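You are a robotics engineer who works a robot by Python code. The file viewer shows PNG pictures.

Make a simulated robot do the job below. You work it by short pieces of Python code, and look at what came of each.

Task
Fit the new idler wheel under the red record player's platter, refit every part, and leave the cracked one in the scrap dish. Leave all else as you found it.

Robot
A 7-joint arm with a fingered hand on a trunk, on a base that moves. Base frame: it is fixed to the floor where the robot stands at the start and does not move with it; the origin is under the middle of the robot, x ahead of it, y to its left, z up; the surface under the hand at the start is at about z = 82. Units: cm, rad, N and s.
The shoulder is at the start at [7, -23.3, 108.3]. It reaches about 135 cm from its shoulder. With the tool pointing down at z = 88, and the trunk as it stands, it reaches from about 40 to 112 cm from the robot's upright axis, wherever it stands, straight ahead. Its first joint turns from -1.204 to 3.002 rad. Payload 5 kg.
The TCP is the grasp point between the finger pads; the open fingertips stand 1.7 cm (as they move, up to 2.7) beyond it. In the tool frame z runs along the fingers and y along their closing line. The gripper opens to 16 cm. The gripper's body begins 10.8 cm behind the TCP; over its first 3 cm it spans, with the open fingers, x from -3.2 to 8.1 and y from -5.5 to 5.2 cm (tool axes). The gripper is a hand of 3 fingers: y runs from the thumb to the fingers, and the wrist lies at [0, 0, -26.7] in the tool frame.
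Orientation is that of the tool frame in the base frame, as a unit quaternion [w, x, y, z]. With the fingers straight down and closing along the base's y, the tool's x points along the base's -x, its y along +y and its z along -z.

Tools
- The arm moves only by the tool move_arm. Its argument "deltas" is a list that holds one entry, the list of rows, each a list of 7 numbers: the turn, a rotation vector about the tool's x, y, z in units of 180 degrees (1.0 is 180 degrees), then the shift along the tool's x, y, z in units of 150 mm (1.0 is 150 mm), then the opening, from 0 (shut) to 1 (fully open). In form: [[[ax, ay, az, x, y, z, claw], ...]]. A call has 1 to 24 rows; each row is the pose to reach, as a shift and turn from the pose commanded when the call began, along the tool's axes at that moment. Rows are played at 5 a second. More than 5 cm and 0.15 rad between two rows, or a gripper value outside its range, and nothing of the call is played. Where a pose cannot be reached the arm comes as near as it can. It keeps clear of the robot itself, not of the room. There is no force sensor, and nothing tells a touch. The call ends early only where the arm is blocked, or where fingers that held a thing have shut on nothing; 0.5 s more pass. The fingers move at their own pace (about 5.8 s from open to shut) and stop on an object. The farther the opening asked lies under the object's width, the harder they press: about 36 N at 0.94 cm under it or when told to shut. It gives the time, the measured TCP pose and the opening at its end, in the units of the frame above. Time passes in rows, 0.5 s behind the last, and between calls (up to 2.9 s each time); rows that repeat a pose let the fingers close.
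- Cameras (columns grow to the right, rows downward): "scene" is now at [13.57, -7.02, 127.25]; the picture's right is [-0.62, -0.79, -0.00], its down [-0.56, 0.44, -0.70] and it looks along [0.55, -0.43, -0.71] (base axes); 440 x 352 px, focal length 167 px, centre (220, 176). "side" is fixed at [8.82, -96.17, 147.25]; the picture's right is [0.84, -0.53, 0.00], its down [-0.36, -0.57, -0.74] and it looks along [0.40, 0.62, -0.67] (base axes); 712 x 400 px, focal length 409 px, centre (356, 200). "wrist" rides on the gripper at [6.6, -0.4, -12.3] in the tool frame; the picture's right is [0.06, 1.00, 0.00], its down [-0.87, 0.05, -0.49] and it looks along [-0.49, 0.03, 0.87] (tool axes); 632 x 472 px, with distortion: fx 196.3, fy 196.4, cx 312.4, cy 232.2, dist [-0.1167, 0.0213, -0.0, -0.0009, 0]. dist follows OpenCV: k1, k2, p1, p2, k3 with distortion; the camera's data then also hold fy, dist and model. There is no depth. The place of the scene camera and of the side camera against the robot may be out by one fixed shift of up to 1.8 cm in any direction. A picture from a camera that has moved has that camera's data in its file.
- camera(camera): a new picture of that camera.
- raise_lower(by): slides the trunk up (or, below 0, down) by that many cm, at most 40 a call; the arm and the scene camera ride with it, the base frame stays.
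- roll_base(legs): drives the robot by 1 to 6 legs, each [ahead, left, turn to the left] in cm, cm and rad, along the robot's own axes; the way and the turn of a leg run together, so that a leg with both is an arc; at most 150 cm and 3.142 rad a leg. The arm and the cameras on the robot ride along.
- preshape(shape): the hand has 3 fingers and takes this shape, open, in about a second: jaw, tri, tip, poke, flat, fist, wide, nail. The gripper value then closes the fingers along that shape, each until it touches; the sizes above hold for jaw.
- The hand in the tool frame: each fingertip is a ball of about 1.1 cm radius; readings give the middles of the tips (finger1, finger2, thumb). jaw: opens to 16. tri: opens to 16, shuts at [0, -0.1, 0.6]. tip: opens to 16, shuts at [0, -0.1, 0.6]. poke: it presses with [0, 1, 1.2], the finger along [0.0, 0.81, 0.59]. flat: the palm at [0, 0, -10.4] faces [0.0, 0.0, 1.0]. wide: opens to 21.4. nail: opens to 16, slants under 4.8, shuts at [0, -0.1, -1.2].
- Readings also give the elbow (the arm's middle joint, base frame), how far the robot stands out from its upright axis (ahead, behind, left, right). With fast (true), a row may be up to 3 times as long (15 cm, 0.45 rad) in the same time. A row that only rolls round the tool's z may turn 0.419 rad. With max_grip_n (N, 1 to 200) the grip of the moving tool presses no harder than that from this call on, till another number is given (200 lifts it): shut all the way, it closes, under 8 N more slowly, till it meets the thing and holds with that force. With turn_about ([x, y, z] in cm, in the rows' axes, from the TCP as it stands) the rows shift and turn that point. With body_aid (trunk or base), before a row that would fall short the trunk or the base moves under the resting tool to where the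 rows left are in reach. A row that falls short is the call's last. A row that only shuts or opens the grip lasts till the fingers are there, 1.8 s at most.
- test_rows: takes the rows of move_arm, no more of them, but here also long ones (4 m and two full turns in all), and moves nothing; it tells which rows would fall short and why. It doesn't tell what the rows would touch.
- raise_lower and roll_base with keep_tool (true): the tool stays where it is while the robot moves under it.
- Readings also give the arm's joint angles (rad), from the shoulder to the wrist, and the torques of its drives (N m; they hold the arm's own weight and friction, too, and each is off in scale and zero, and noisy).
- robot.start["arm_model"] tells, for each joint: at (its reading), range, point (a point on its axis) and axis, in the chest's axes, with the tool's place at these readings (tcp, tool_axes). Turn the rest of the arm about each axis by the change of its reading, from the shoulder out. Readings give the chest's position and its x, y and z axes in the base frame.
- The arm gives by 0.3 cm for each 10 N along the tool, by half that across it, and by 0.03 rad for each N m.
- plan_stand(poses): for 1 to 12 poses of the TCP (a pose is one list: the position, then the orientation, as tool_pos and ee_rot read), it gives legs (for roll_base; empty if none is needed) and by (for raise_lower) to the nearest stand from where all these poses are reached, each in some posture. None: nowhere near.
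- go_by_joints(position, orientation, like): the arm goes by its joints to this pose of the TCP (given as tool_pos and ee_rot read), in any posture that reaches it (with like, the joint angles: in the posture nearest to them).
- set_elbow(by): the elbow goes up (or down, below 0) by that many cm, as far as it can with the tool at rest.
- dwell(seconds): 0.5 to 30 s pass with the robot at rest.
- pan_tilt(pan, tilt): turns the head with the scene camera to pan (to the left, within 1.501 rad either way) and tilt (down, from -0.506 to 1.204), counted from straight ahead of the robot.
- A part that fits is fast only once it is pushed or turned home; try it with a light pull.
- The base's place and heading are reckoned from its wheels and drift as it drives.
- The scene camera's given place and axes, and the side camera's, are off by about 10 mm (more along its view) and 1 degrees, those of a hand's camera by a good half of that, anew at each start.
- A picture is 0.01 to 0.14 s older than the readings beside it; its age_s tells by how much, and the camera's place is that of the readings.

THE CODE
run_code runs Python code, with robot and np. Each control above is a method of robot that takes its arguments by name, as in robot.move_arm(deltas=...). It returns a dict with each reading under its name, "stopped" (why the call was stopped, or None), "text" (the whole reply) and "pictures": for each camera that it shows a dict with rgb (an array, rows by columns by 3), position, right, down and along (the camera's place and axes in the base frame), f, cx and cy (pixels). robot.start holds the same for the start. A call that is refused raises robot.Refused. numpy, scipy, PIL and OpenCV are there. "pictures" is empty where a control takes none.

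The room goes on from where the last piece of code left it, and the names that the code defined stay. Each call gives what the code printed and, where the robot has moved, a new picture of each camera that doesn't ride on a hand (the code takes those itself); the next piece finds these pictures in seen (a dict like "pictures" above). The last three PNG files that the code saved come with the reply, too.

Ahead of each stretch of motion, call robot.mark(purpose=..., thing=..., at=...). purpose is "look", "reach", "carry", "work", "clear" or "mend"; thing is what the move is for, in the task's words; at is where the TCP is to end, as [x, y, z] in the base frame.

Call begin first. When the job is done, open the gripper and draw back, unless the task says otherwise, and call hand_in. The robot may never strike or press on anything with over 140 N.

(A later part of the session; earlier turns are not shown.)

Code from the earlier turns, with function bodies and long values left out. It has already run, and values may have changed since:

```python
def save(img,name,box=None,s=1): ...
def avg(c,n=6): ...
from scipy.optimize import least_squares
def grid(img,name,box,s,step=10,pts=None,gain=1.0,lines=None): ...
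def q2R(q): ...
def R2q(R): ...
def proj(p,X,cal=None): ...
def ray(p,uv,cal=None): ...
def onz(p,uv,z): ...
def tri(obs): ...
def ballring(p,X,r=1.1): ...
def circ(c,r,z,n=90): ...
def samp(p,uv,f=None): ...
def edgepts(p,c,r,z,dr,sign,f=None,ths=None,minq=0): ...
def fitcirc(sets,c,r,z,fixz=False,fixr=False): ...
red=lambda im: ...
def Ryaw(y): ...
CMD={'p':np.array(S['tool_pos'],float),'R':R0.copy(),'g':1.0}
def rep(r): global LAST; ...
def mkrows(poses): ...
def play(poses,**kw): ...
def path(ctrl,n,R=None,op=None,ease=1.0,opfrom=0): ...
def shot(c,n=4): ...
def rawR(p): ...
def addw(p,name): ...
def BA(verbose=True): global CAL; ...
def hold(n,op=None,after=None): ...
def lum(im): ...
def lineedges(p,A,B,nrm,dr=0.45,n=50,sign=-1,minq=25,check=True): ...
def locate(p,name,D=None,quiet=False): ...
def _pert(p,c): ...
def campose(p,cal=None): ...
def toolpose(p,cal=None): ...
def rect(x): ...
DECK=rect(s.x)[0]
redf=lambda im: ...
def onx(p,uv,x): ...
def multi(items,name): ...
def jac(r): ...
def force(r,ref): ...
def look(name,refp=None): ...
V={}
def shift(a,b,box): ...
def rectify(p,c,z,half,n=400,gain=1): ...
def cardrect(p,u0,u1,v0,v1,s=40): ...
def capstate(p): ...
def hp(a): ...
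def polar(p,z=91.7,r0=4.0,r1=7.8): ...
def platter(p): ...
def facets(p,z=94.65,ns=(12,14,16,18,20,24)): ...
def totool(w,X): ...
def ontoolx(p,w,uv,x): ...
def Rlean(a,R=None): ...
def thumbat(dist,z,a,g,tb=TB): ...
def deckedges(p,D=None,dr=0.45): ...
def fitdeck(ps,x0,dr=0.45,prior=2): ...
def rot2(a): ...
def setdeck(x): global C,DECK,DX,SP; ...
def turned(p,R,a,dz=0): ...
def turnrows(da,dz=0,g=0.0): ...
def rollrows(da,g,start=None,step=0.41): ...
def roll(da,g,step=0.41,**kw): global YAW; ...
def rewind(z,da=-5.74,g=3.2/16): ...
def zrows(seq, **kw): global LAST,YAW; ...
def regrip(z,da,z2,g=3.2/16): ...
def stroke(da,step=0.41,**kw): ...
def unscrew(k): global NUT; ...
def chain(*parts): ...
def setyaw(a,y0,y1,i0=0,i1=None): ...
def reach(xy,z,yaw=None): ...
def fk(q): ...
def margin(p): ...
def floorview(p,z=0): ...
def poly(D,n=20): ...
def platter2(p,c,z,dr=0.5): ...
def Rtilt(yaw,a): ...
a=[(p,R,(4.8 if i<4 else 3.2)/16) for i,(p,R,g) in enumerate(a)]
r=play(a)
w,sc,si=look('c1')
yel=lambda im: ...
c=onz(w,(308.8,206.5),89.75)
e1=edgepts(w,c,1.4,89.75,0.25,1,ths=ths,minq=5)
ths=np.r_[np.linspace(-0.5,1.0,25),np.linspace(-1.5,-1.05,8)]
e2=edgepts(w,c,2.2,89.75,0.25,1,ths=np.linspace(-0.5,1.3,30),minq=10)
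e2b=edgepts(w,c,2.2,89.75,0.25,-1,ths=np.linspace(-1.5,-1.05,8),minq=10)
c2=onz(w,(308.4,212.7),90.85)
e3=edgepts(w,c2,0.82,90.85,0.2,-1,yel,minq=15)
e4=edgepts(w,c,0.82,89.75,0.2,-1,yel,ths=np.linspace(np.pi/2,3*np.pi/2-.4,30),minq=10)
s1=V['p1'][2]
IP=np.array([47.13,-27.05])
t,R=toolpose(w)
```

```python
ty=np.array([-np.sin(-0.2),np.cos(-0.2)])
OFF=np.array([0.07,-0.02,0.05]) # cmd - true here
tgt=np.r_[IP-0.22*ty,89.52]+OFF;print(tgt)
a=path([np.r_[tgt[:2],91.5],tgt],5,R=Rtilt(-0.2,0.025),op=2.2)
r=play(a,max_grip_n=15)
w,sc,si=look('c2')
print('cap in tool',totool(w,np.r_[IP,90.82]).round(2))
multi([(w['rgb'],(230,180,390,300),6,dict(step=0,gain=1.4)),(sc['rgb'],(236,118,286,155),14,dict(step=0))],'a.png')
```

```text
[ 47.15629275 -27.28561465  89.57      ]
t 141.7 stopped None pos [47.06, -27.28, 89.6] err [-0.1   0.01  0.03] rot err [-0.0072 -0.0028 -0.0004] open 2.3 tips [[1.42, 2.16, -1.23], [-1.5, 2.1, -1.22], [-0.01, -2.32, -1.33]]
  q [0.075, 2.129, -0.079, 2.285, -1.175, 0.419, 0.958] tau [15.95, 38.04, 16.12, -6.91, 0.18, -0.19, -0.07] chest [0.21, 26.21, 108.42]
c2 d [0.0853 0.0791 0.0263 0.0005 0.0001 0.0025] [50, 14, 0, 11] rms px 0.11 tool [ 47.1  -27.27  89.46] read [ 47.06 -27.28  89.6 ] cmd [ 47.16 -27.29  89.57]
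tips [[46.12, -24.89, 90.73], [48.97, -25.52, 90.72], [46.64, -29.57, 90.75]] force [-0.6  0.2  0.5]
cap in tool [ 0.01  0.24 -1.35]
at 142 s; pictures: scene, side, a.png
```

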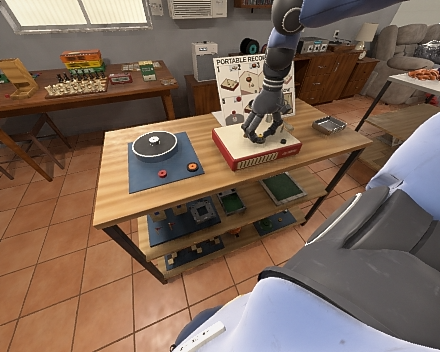

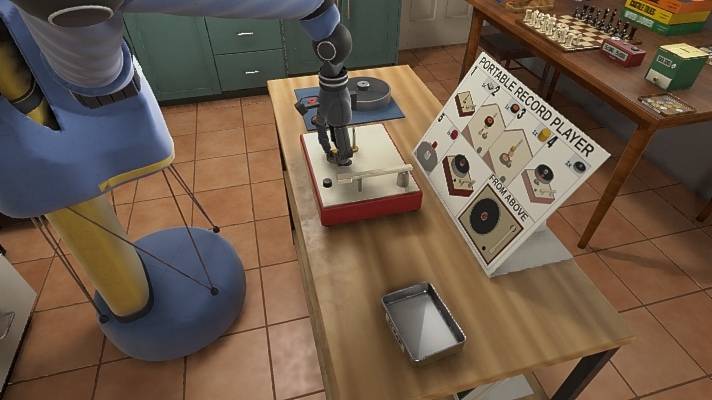

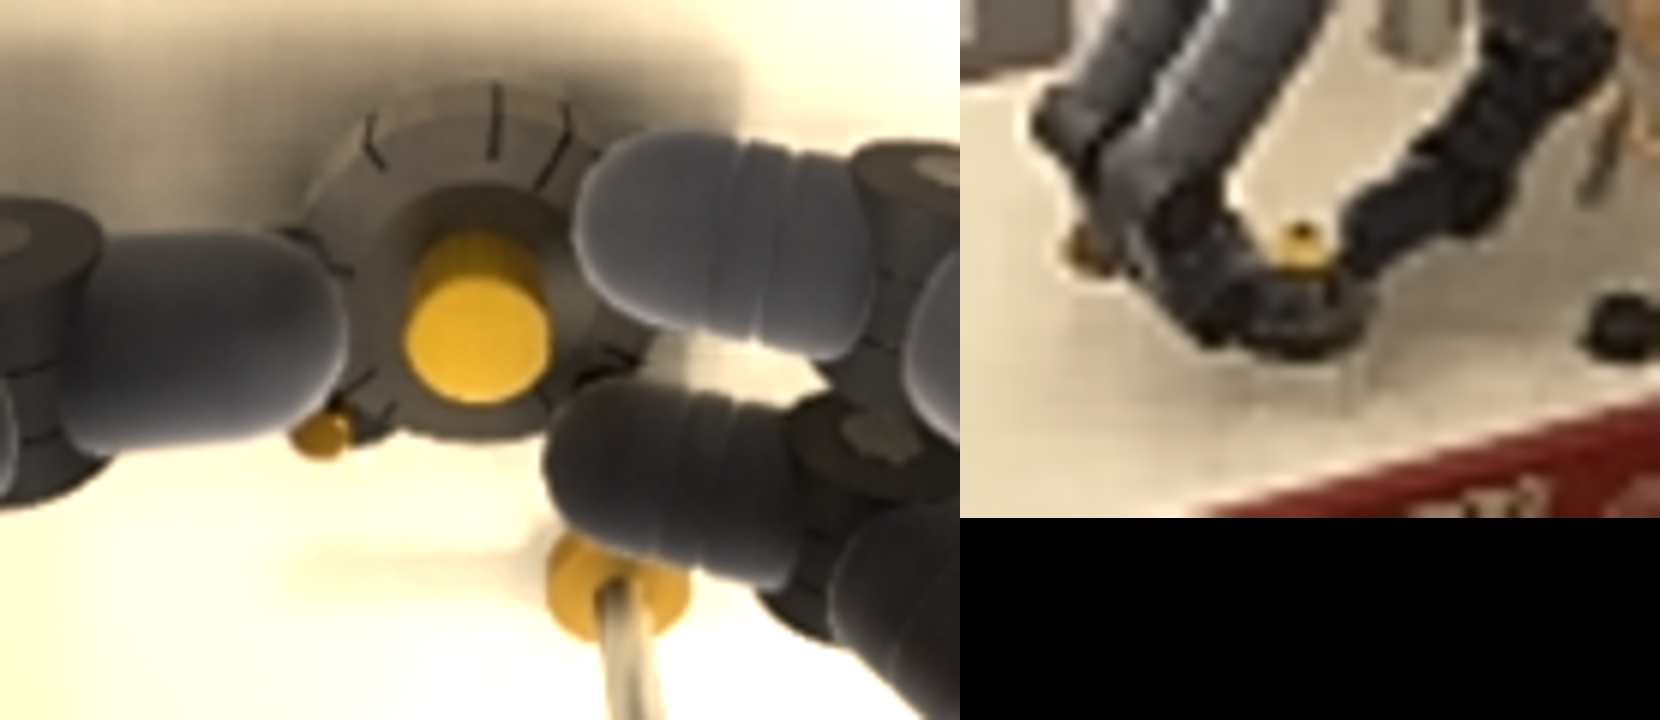

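```python
w1=V['c1'][0];w2=V['c2'][0]
S=[(p,edgepts(p,IP,0.8,90.83,0.2,-1,yel,minq=15)) for p in (w1,w2)]
print('cap top',fitcirc(S,IP,.8,90.83),[fitcirc([s],IP,.8,90.83,fixz=True) for s in S])
ths=np.linspace(np.pi/2+0.3,3*np.pi/2-.6,40)
S=[(p,edgepts(p,IP,1.39,89.73,0.2,1,ths=ths,minq=5)) for p in (w1,w2)]
print('disc',fitcirc(S,IP,1.39,89.73,fixr=True),[fitcirc([s],IP,1.39,89.73,fixz=True,fixr=True) for s in S])
ref=[r]
a=path([CMD['p']+[0,0,-0.1]],1); a+=hold(2,op=0,after=a)
r=play(a,max_grip_n=15)
w,sc,si=look('c3')
print('cap in tool',totool(w,np.r_[IP,90.82]).round(2))
multi([(w['rgb'],(230,180,390,300),6,dict(step=0,gain=1.4,lines=[proj(w,circ(IP,.8,90.83))])),(sc['rgb'],(236,118,286,155),14,dict(step=0))],'a.png')
```

```text
cap top (array([ 47.117, -27.027,   0.785,  90.892]), 0.133) [(array([ 47.137, -27.046,   0.795,  90.83 ]), 0.116), (array([ 47.155, -27.023,   0.787,  90.83 ]), 0.096)]
disc (array([ 47.155, -27.026,   1.39 ,  89.731]), 0.146) [(array([ 47.151, -27.04 ,   1.39 ,  89.73 ]), 0.104), (array([ 47.159, -27.   ,   1.39 ,  89.73 ]), 0.111)]
t 143.9 stopped None pos [47.22, -27.34, 89.29] err [ 0.06 -0.05 -0.18] rot err [-0.0072 -0.0028 -0.0024] open 0.19 tips [[1.48, 1.0, -1.17], [-1.57, 0.72, -1.29], [-0.02, -1.41, -1.42]]
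  q [0.072, 2.128, -0.077, 2.285, -1.175, 0.417, 0.958] tau [16.05, 38.4, 16.61, -6.0, 0.65, -0.02, -0.03] chest [0.19, 26.21, 108.43]
c3 d [ 0.1354  0.1641 -0.046   0.0004 -0.0002  0.0031] [50, 14, 0, 12] rms px 0.11 tool [ 47.16 -27.28  89.37] read [ 47.22 -27.34  89.29] cmd [ 47.16 -27.29  89.47]
tips [[45.89, -26.03, 90.55], [48.83, -26.9, 90.67], [46.89, -28.69, 90.76]] force [ 0.4  1.5 -0.2]
cap in tool [ 0.07  0.24 -1.45]
at 144 s; pictures: scene, side, a.png
```

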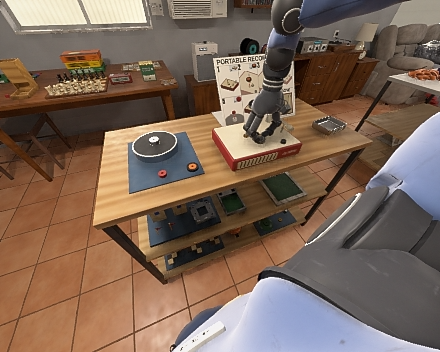

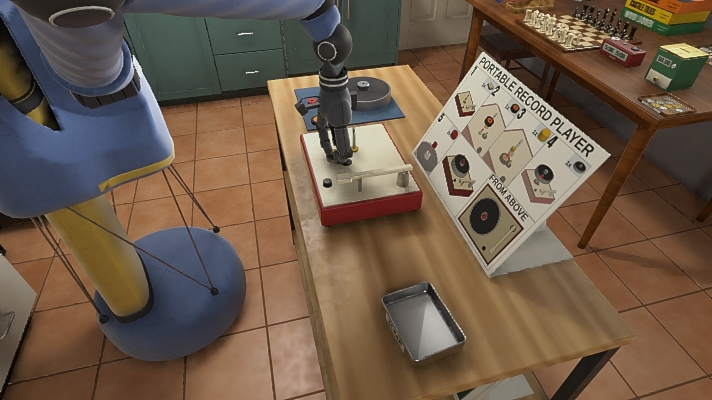

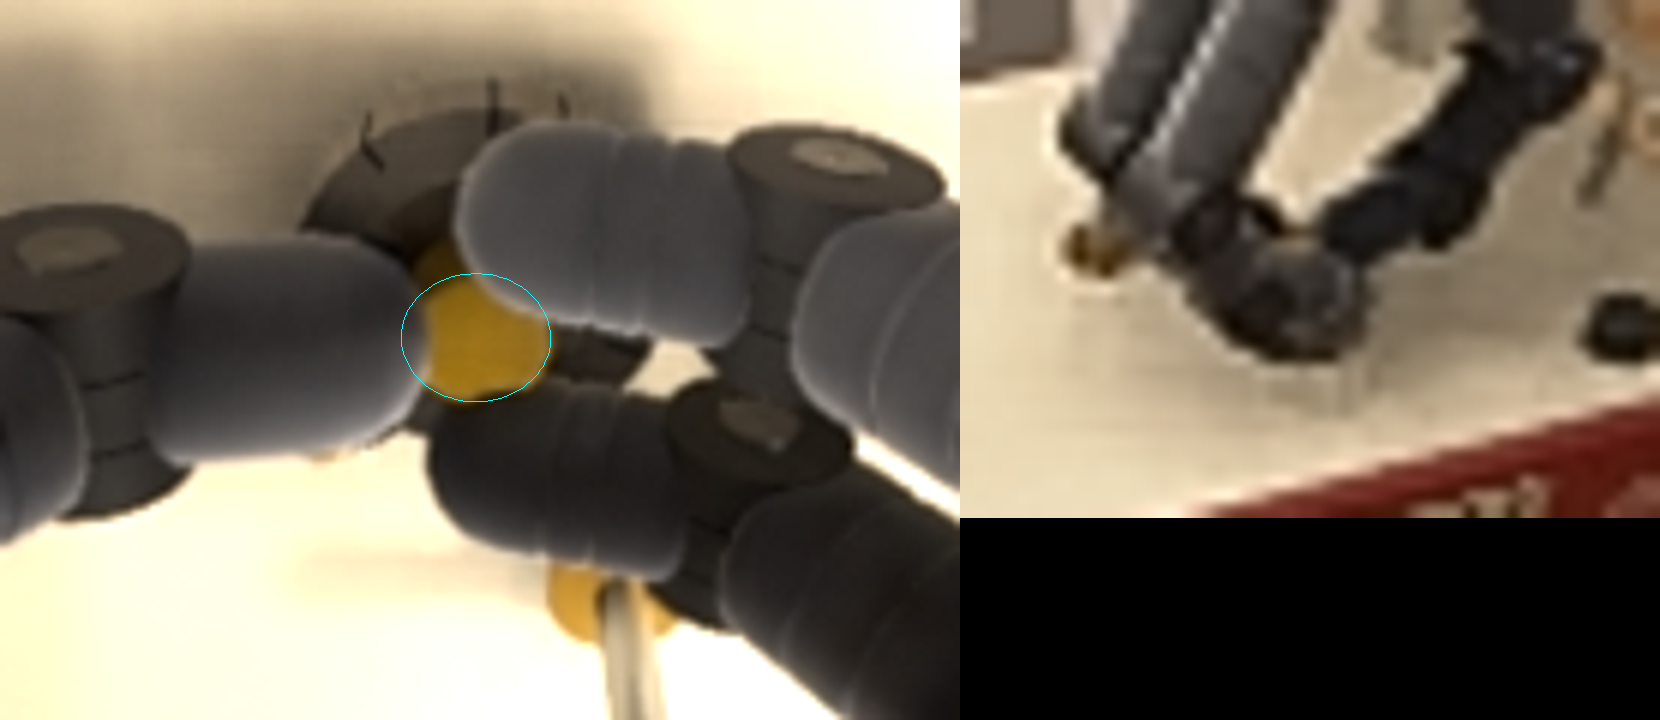

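```python
robot.mark(purpose="work",thing="yellow cap",at=[47.16,-27.29,91.5])
a=path([CMD['p']+[0,0,0.6]],2,ease=0)
r=play(a)
w,sc,si=look('c4')
multi([(w['rgb'],(230,180,390,300),6,dict(step=0,gain=1.4,lines=[proj(w,circ(IP,.8,90.86))])),(sc['rgb'],(236,118,286,155),14,dict(step=0))],'a.png')
```

```text
t 144.8 stopped None pos [47.04, -27.68, 90.01] err [-0.12 -0.39 -0.06] rot err [-0.0072 -0.0028 -0.0024] open 0.0 tips [[1.5, 0.28, -1.45], [-1.55, 0.23, -1.49], [0.03, -1.1, -1.33]]
  q [0.079, 2.135, -0.075, 2.279, -1.18, 0.428, 0.955] tau [16.65, 36.24, 19.13, -5.02, 2.95, 0.65, -0.08] chest [0.07, 26.3, 108.44]
c4 d [ 0.0163  0.0758  0.0837  0.0003 -0.      0.0022] [50, 0, 0, 14] rms px 0.11 tool [ 47.04 -27.72  90.18] read [ 47.04 -27.68  90.01] cmd [ 47.16 -27.29  90.07]
tips [[45.61, -27.17, 91.63], [48.59, -27.82, 91.67], [46.78, -28.81, 91.49]] force [ 3.8  8.1 -0.7]
at 145 s; pictures: scene, side, a.png
```

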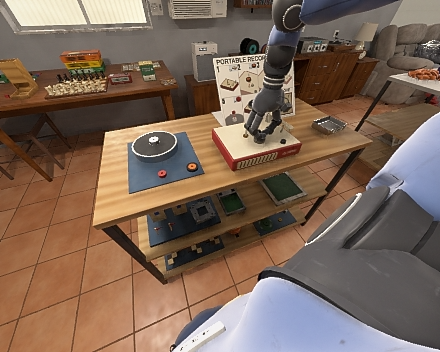

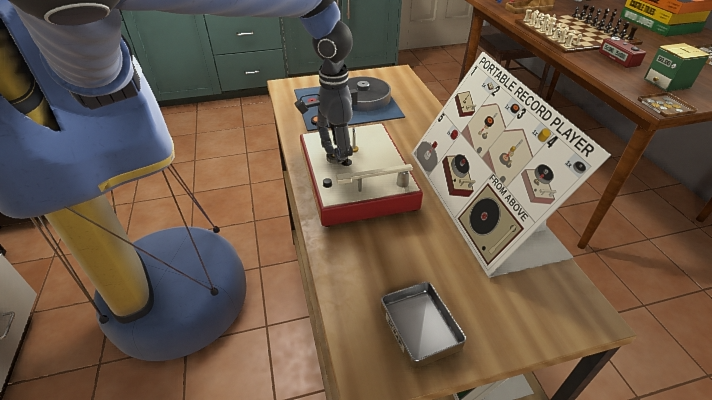

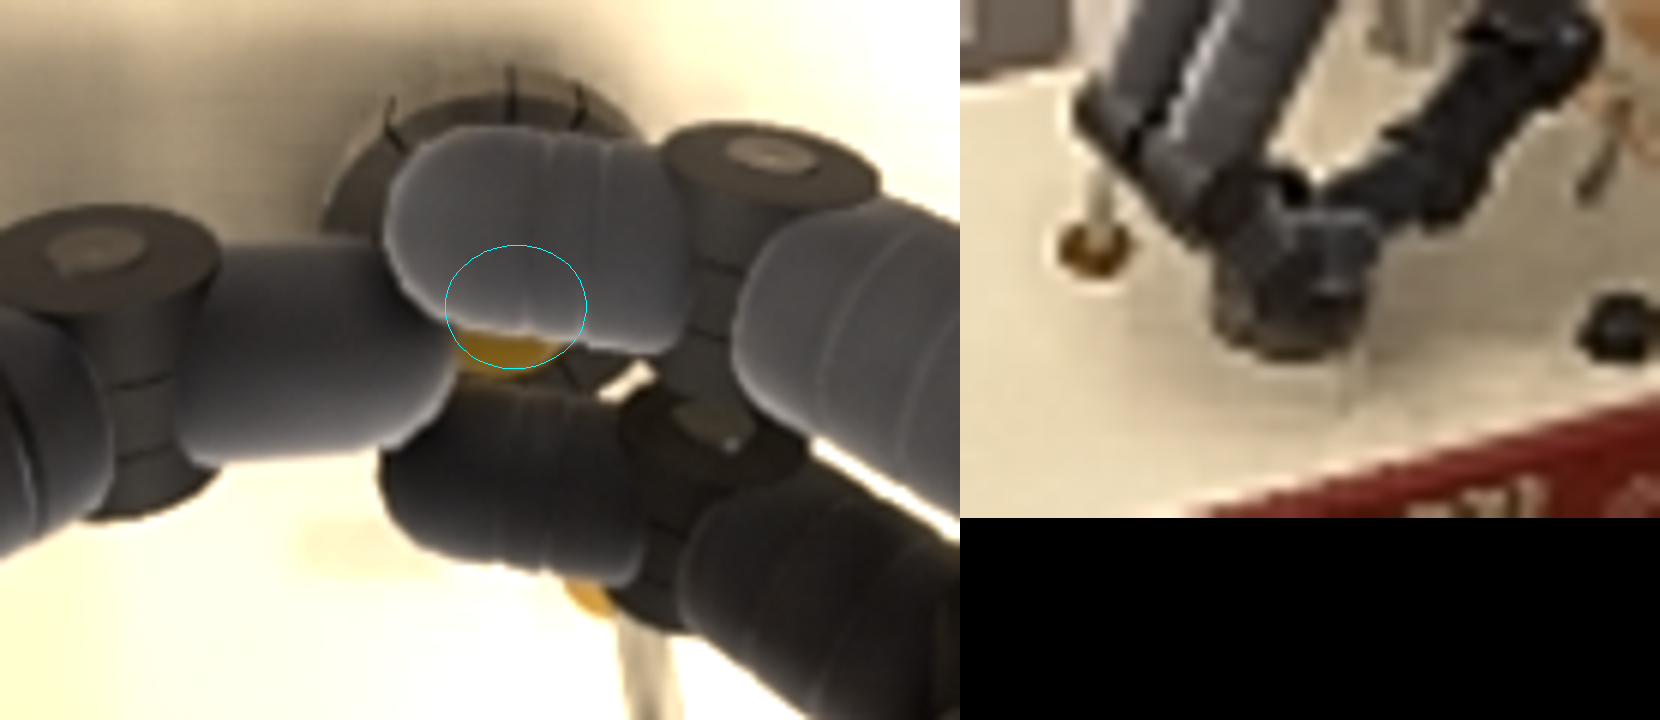

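```python
robot.mark(purpose="mend",thing="yellow cap",at=[47.85,-27.15,89.45])
a=hold(1,op=2.4)
r=play(a)
w,sc,si=look('c5')
def capfit(p,z=90.86):
    e=edgepts(p,IP,0.8,z,0.25,-1,yel,minq=15); x,_=fitcirc([(p,e)],IP,.79,z,fixz=True); t,_=campose(p)
    d=np.r_[x[:2],z]-t; s=((IP-t[:2])@d[:2])/(d[:2]@d[:2]); print(p['id'],'cap',x,'z on axis',(t+s*d).round(3))
for n in ('c1','c2','c5'): capfit(V[n][0])
multi([(w['rgb'],(230,180,390,300),6,dict(step=0,gain=1.4,lines=[proj(w,circ(IP,.8,90.86))])),(sc['rgb'],(236,118,286,155),14,dict(step=0))],'a.png')
```

```text
t 146.0 stopped None pos [47.27, -27.42, 90.02] err [ 0.11 -0.13 -0.05] rot err [-0.0072 -0.0028 -0.0004] open 2.31 tips [[1.49, 2.3, -1.14], [-1.49, 2.29, -1.2], [-0.03, -2.45, -1.32]]
  q [0.079, 2.135, -0.073, 2.281, -1.178, 0.429, 0.956] tau [15.86, 38.66, 17.03, -6.35, 0.37, -0.19, -0.09] chest [0.17, 26.21, 108.4]
c5 d [ 0.0492  0.1639 -0.0385  0.0005  0.0002  0.0014] [50, 13, 0, 14] rms px 0.1 tool [ 47.19 -27.28  89.99] read [ 47.27 -27.42  90.02] cmd [ 47.16 -27.29  90.07]
tips [[46.18, -24.75, 91.17], [49.1, -25.34, 91.23], [46.73, -29.7, 91.27]] force [0.3 0.5 0.5]
c1 cap [ 47.12  -27.041   0.796  90.86 ] z on axis [ 47.131 -27.043  90.834]
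c2 cap [ 47.138 -27.02    0.784  90.86 ] z on axis [ 47.134 -27.019  90.866]
c5 cap [ 47.156 -27.017   0.778  90.86 ] z on axis [ 47.135 -27.014  90.897]
at 146 s; pictures: scene, side, a.png
```

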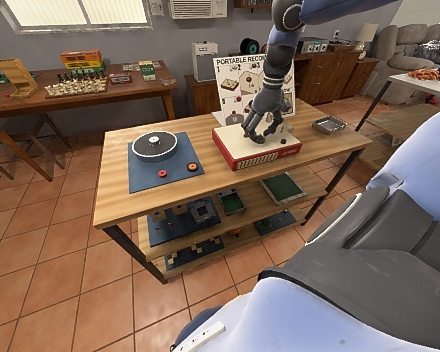

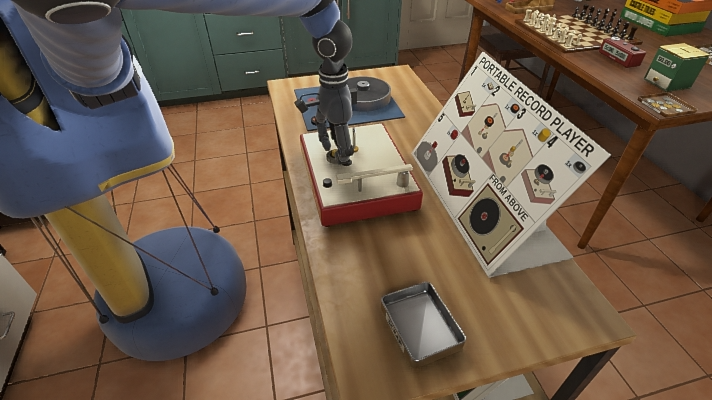

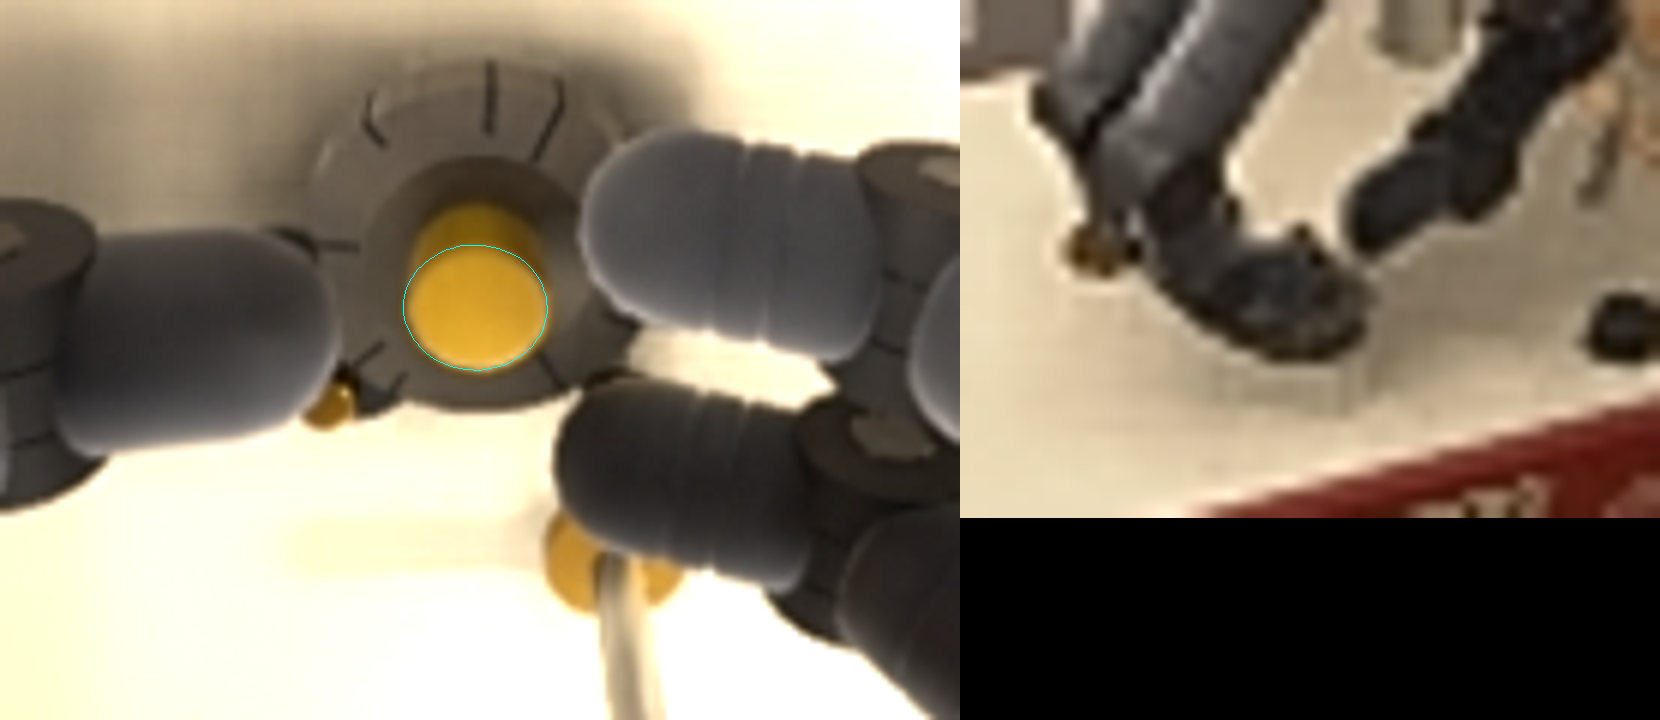

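```python
IP=np.array([47.135,-27.03]); tx=np.array([-np.cos(-0.2),-np.sin(-0.2)])
tgt=np.r_[IP-0.70*tx+0.05*ty,89.28]+[0,-0.01,0];print(tgt)
a=path([np.r_[tgt[:2],90.0],tgt],3,R=Rtilt(-0.2,0.035)); a+=hold(1,after=a); a+=hold(2,op=0,after=a)
r=play(a,max_grip_n=28)
w,sc,si=look('c6')
print('cap in tool',totool(w,np.r_[IP,90.86]).round(2))
multi([(w['rgb'],(230,180,390,300),6,dict(step=0,gain=1.4,lines=[proj(w,circ(IP,.8,90.86))])),(sc['rgb'],(236,118,286,155),14,dict(step=0))],'a.png')
```

```text
[ 47.83098007 -27.1300652   89.28      ]
t 148.6 stopped None pos [47.8, -27.32, 89.36] err [-0.03 -0.19  0.08] rot err [-0.0112 -0.0034 -0.0004] open 0.59 tips [[1.48, 1.55, -1.25], [-1.53, 0.59, -1.81], [0.02, -1.37, -1.4]]
  q [0.058, 2.124, -0.066, 2.272, -1.169, 0.417, 0.956] tau [14.16, 35.96, 16.03, -4.7, 2.1, 0.83, 0.04] chest [0.13, 26.18, 108.41]
c6 d [ 0.0755  0.1257 -0.1124  0.0004 -0.0002  0.0016] [50, 15, 0, 13] rms px 0.1 tool [ 47.79 -27.29  89.32] read [ 47.8  -27.32  89.36] cmd [ 47.83 -27.13  89.28]
tips [[46.63, -25.51, 90.6], [49.39, -27.05, 91.15], [47.48, -28.66, 90.69]] force [ 1.5  6.5 -4.2]
cap in tool [ 0.68  0.16 -1.54]
at 149 s; pictures: scene, side, a.png
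```

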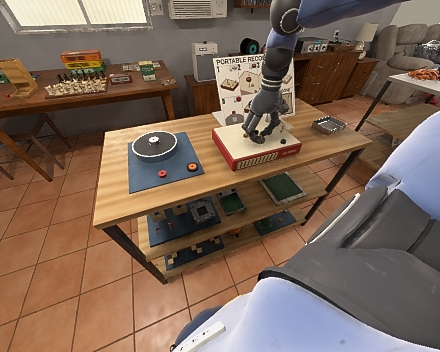

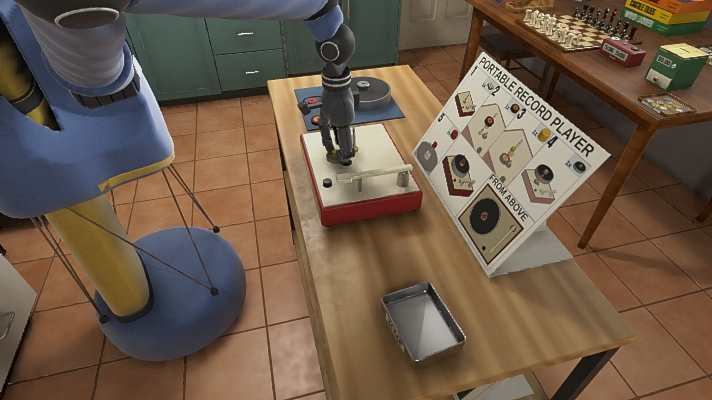

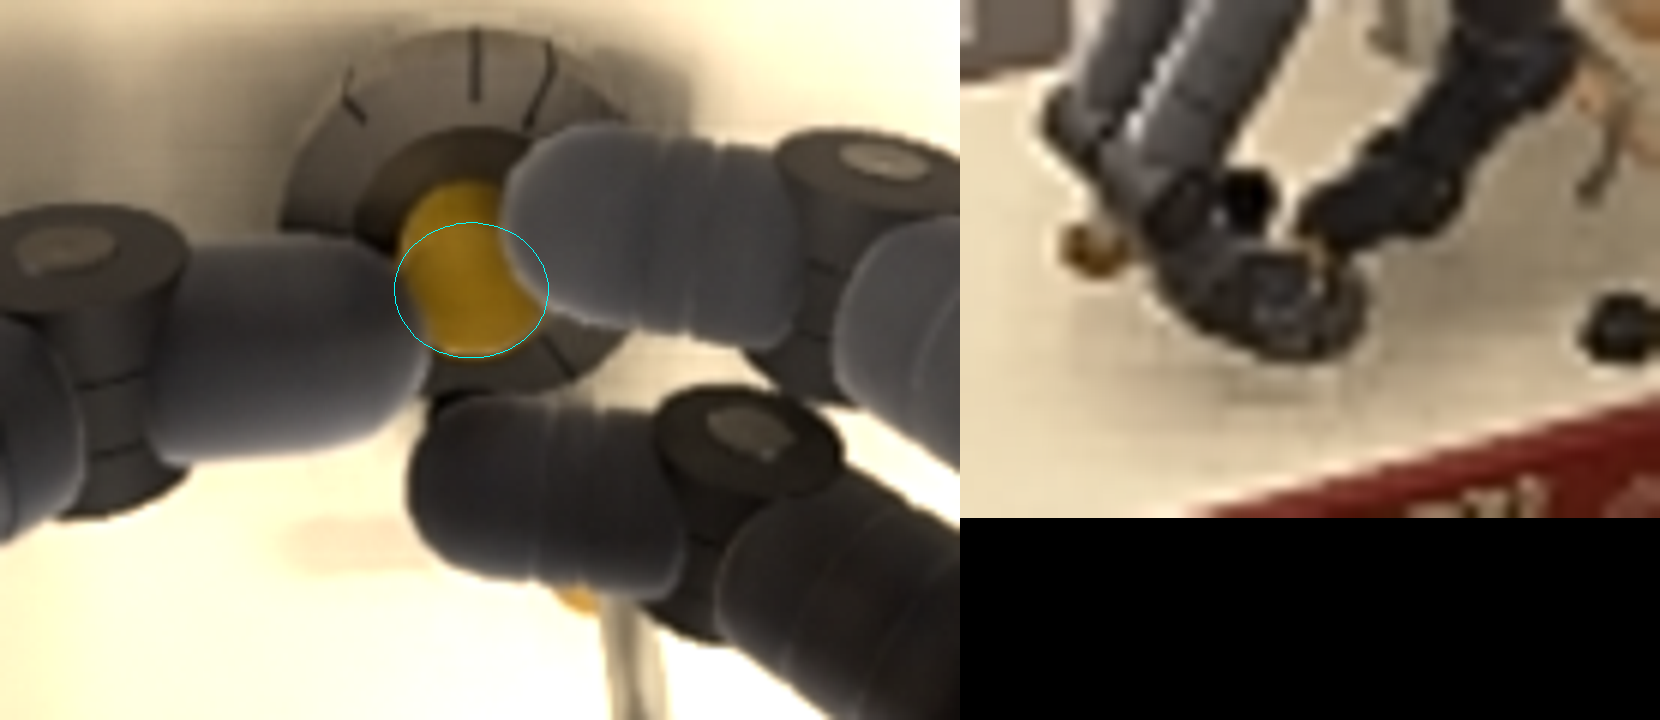

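```python
robot.mark(purpose="work",thing="yellow cap",at=[47.77,-27.4,91.5])
p0=CMD['p']+np.r_[-0.28*ty,0.1]
a=[(p0,CMD['R'],0),(p0+[0,0,0.3],CMD['R'],0),(p0+[0,0,0.55],CMD['R'],0)]
r=play(a)
w,sc,si=look('c7')
print('cap in tool',totool(w,np.r_[IP,90.86]).round(2))
multi([(w['rgb'],(230,180,390,300),6,dict(step=0,gain=1.4,lines=[proj(w,circ(IP,.8,90.86))])),(sc['rgb'],(236,118,286,155),14,dict(step=0))],'a.png')
```

```text
t 149.7 stopped None pos [47.77, -27.57, 89.86] err [-0.01 -0.17 -0.07] rot err [-0.0068  0.0002 -0.0004] open 0.0 tips [[1.46, 1.45, -1.07], [-1.55, 0.28, -1.79], [-0.01, -1.2, -1.33]]
  q [0.066, 2.129, -0.068, 2.265, -1.175, 0.433, 0.948] tau [17.76, 38.71, 18.22, -6.74, 1.17, -0.69, 0.02] chest [0.16, 26.17, 108.41]
c7 d [-0.0104  0.1817 -0.0174  0.0002 -0.0007  0.001 ] [50, 14, 0, 14] rms px 0.11 tool [ 47.75 -27.45  89.72] read [ 47.77 -27.57  89.86] cmd [ 47.78 -27.4   89.93]
tips [[46.6, -25.77, 90.83], [49.32, -27.53, 91.52], [47.52, -28.67, 91.02]] force [3.2 0.9 0.7]
cap in tool [ 0.69  0.32 -1.13]
at 150 s; pictures: scene, side, a.png
```

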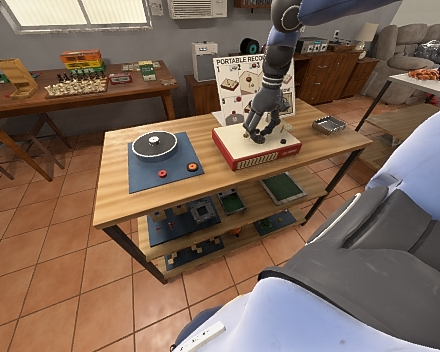

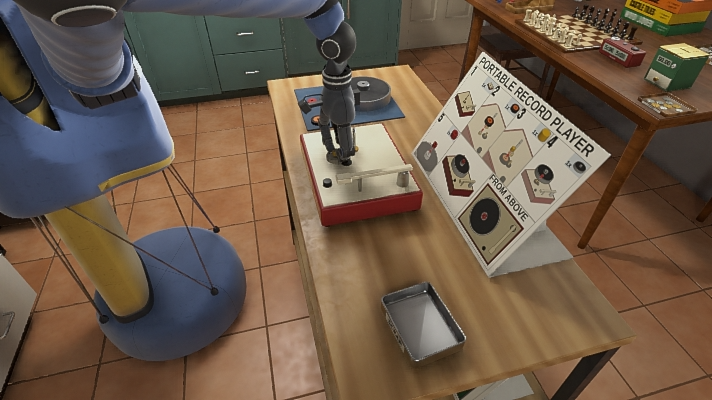

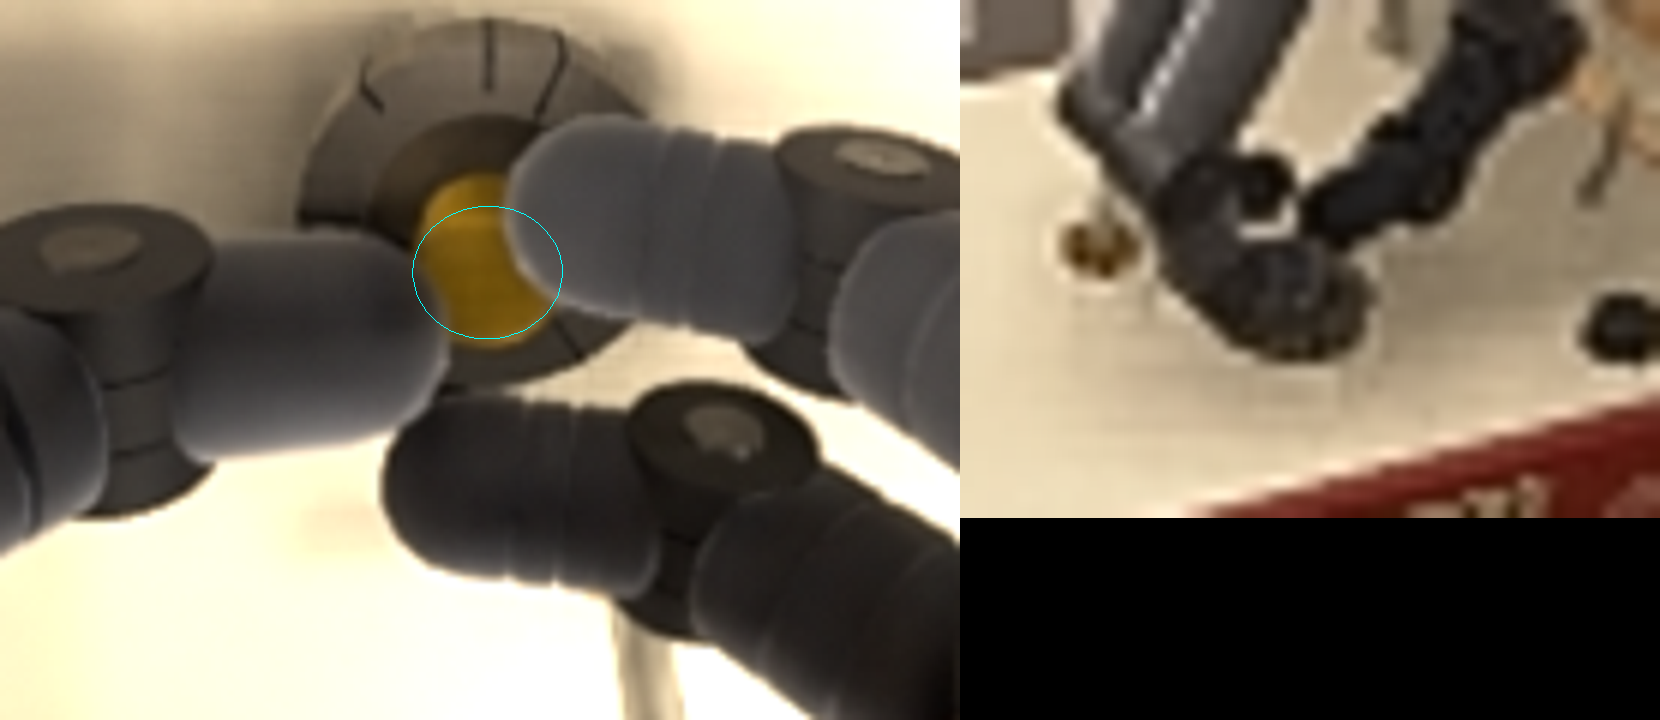

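```python
a=path([CMD['p']+[0,0,0.7]],2,ease=0)
r=play(a)
w,sc,si=look('c8')
print('cap in tool',totool(w,np.r_[IP,90.86]).round(2))
multi([(w['rgb'],(230,170,390,290),6,dict(step=0,gain=1.4,lines=[proj(w,circ(IP,.8,90.86))])),(sc['rgb'],(236,118,286,155),14,dict(step=0))],'a.png')
```

```text
t 150.5 stopped None pos [47.92, -27.54, 90.62] err [ 0.14 -0.14 -0.01] rot err [-0.0027  0.0017  0.0017] open 0.0 tips [[1.55, 1.36, -1.02], [-1.54, 0.23, -1.73], [0.05, -1.15, -1.31]]
  q [0.072, 2.136, -0.065, 2.26, -1.18, 0.45, 0.942] tau [14.6, 38.64, 16.34, -6.45, 0.56, -0.05, 0.06] chest [0.17, 26.22, 108.41]
c8 d [-0.0242  0.1661 -0.0049  0.0004  0.      0.0031] [50, 10, 0, 14] rms px 0.08 tool [ 47.82 -27.44  90.6 ] read [ 47.92 -27.54  90.62] cmd [ 47.78 -27.4   90.63]
tips [[46.56, -25.83, 91.66], [49.37, -27.56, 92.33], [47.54, -28.59, 91.88]] force [ 0.4  1.1 -0.6]
cap in tool [ 0.75  0.27 -0.25]
at 150 s; pictures: scene, side, a.png
```

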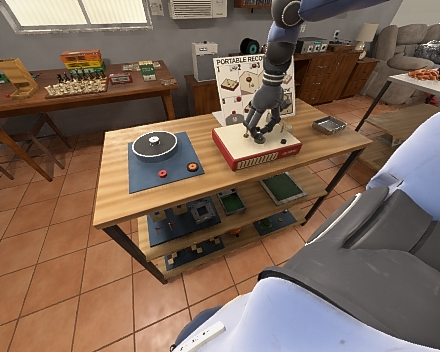

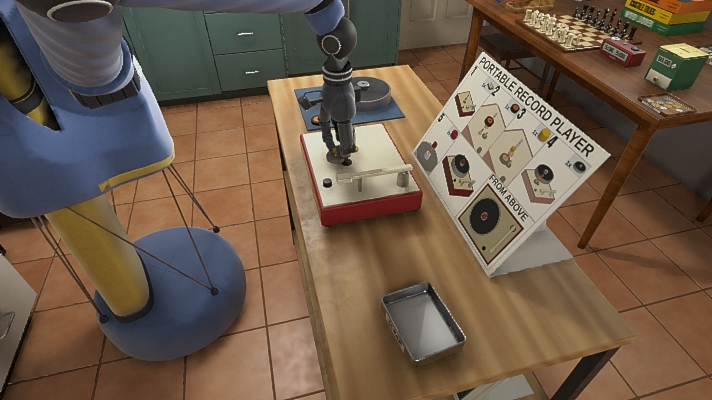

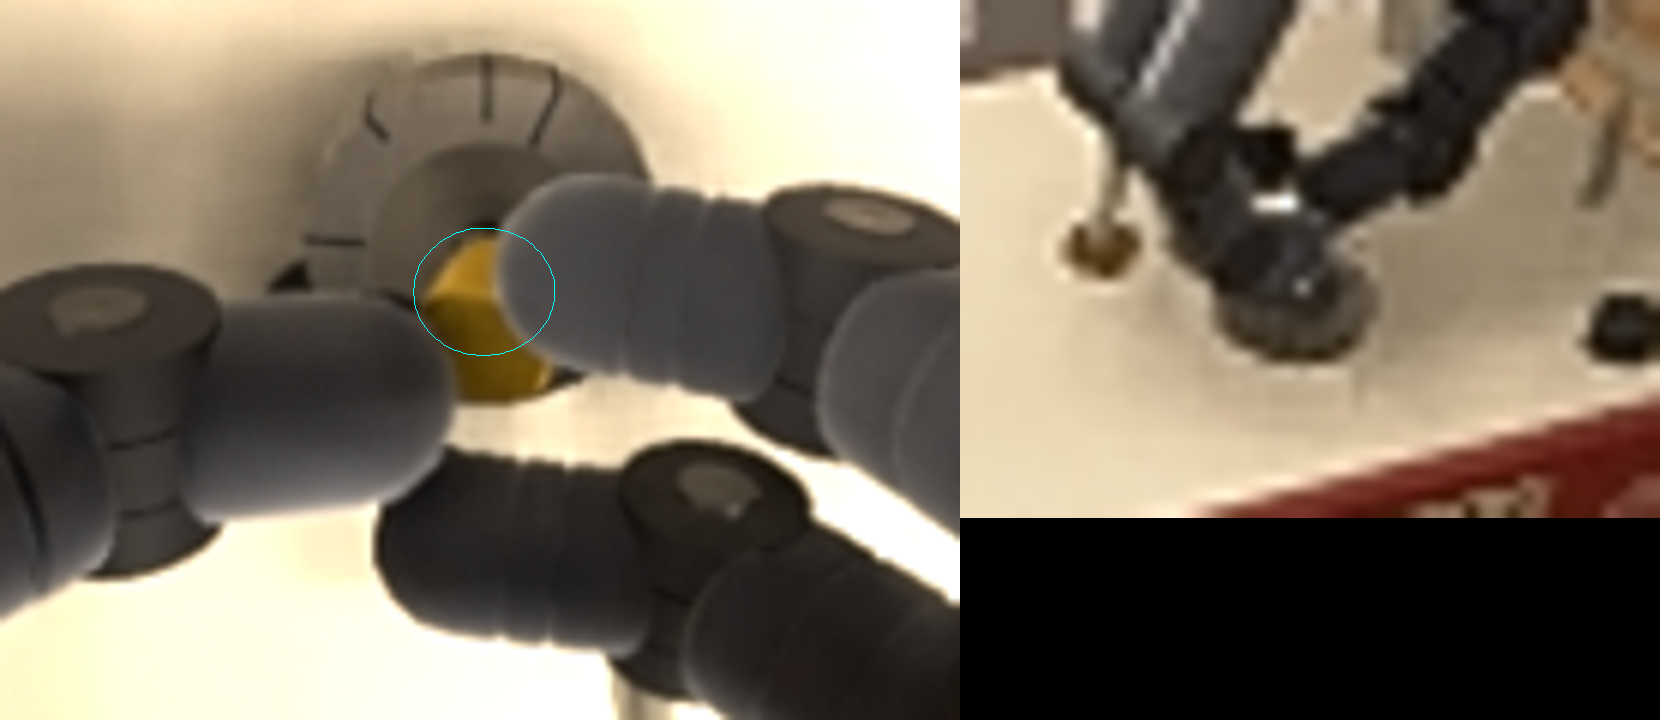

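```python
w=shot('wrist',8);locate(w,'c8b',DECK)
si=shot('side',8);sc=shot('scene',8)
grid(w['rgb'],'a.png',(285,195,340,250),18,step=5,gain=1.9)
multi([(si['rgb'],(320,130,365,175),18,dict(step=0,gain=1.6)),(sc['rgb'],(245,120,280,150),24,dict(step=0,gain=1.6))],'b.png')
```

```text
c8b d [-0.0243  0.1661 -0.0045  0.0004  0.0001  0.0032] [50, 10, 0, 14] rms px 0.08 tool [ 47.82 -27.44  90.6 ] read [ 47.92 -27.54  90.62] cmd [ 47.78 -27.4   90.63]
at 150 s; pictures: a.png, b.png
```

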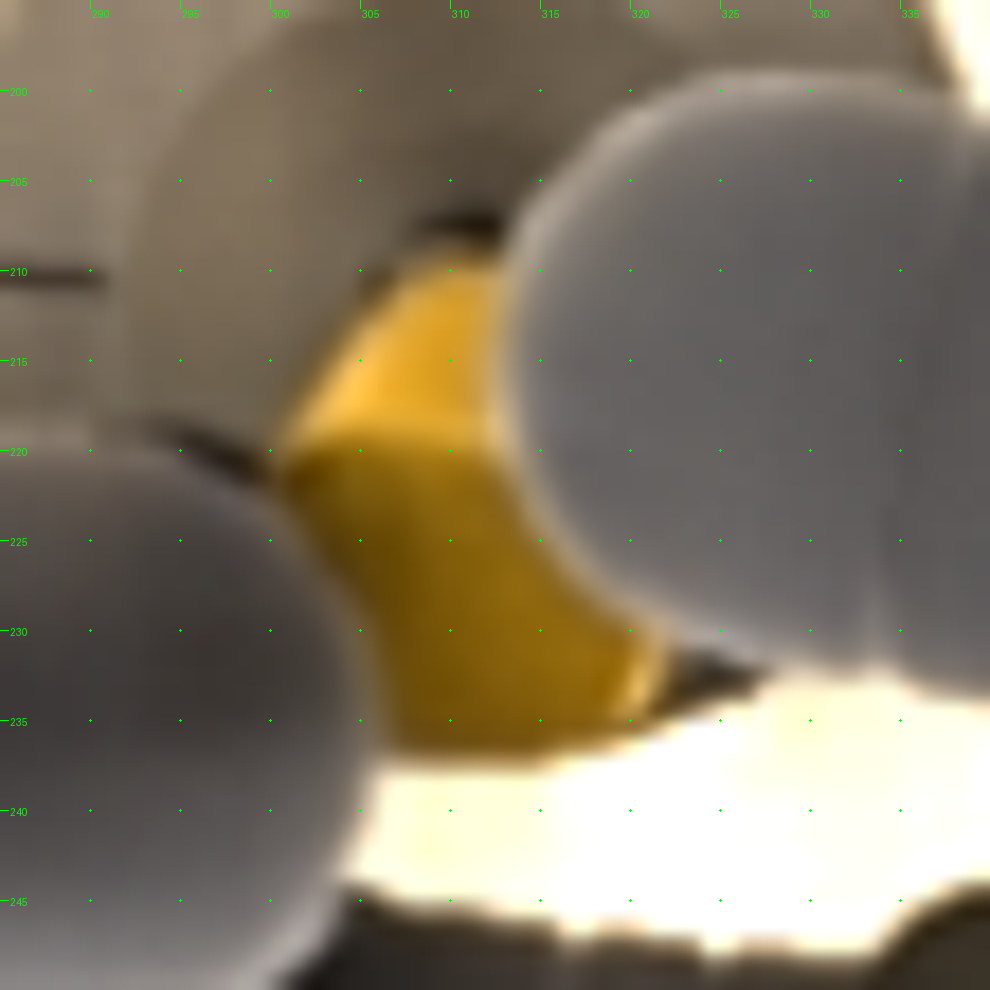

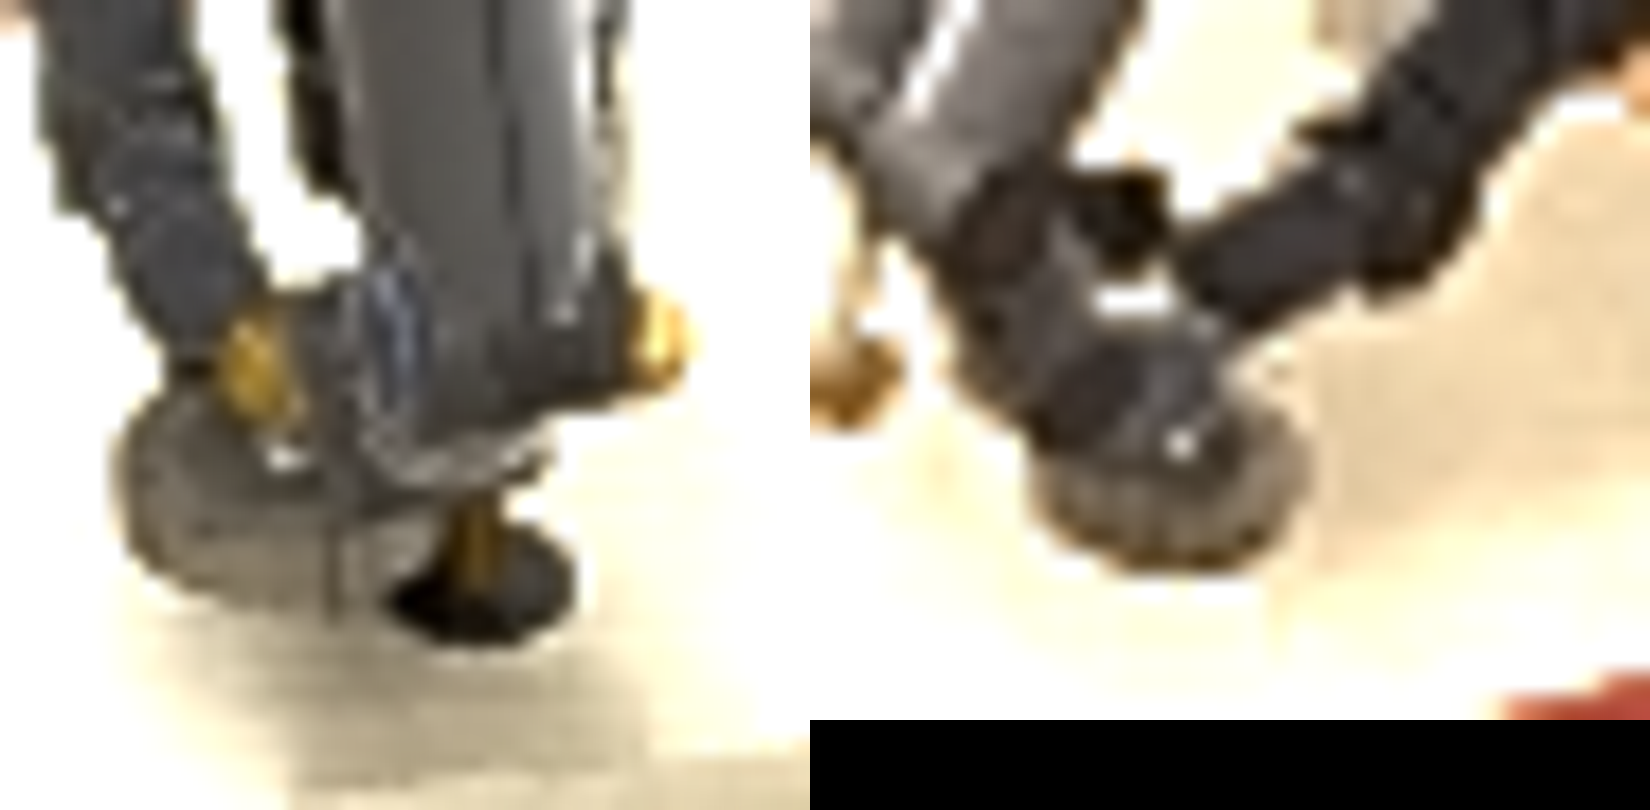

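```python
def ring(c,n,r,N=360):
    n=np.array(n,float)/np.linalg.norm(n);u=np.cross(n,[0,1,0]);u/=np.linalg.norm(u);v=np.cross(n,u);th=np.linspace(0,2*np.pi,N)
    return np.array(c)+r*(np.outer(np.cos(th),u)+np.outer(np.sin(th),v))
def rdist(p,uv,c,n,r):
    t,d=ray(p,np.array(uv,float));X=t+d*(((c-t)@n)/(d@n))[:,None];return np.linalg.norm(X-c,axis=1)-r
def sdist(p,uv,c,n,r):
    t,d=ray(p,np.array(uv,float));m=np.cross(d,n);m/=np.linalg.norm(m,axis=1)[:,None];return abs(m@(c-t))-r
def cylfit(p,top,bot,side,c0,r=0.8,h=1.1,zs=0.15):
    def nn(x): n=np.array([x[3],x[4],1.]);return n/np.linalg.norm(n)
    def res(x):
        n=nn(x);o=[rdist(p,top,x[:3],n,r)]
        if len(bot): o.append(rdist(p,bot,x[:3]-h*n,n,r))
        if len(side): o.append(sdist(p,side,x[:3],n,r))
        return np.r_[np.concatenate(o)/0.03,(x[2]-c0[2])/zs]
    s=least_squares(res,np.r_[c0,0,0]);n=nn(s.x);c=s.x[:3];t,R=toolpose(p)
    print('top',c.round(2),'axis',n.round(3),'tilt deg',np.degrees(np.arccos(n[2])).round(1),'bottom',(c-h*n).round(2),'rms',np.sqrt(np.mean(s.fun**2)).round(2),'tool: top',totool(p,c).round(2),'axis',(n@R).round(3))
    return c,n
top=[(301.5,220.3),(304,219.4),(307,219.4),(310,220),(312.5,220.8),(322,231),(321.3,234),(319,236.3),(315,237.6),(311,237.7),(308,237.4)]
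c,n=cylfit(w,top,[(307,210.6),(309,209.3),(311,208.9)],[(304.5,213.5),(302,217.5)],np.r_[IP,91.8])
L=[ring(c,n,.8),ring(c-1.1*n,n,.8),circ(IP,.4,89.73)]
multi([(w['rgb'],(285,195,340,250),14,dict(step=0,gain=1.9,lines=[proj(w,l) for l in L])),(si['rgb'],(320,135,355,170),22,dict(step=0,gain=1.6,lines=[proj(si,l) for l in L]))],'a.png')
```

```text
top [ 47.4  -27.14  91.79] axis [ 0.206 -0.364  0.908] tilt deg 24.7 bottom [ 47.17 -26.74  90.79] rms 0.54 tool: top [ 0.47  0.24 -1.19] axis [-0.273 -0.291 -0.917]
at 150 s; pictures: a.png
```

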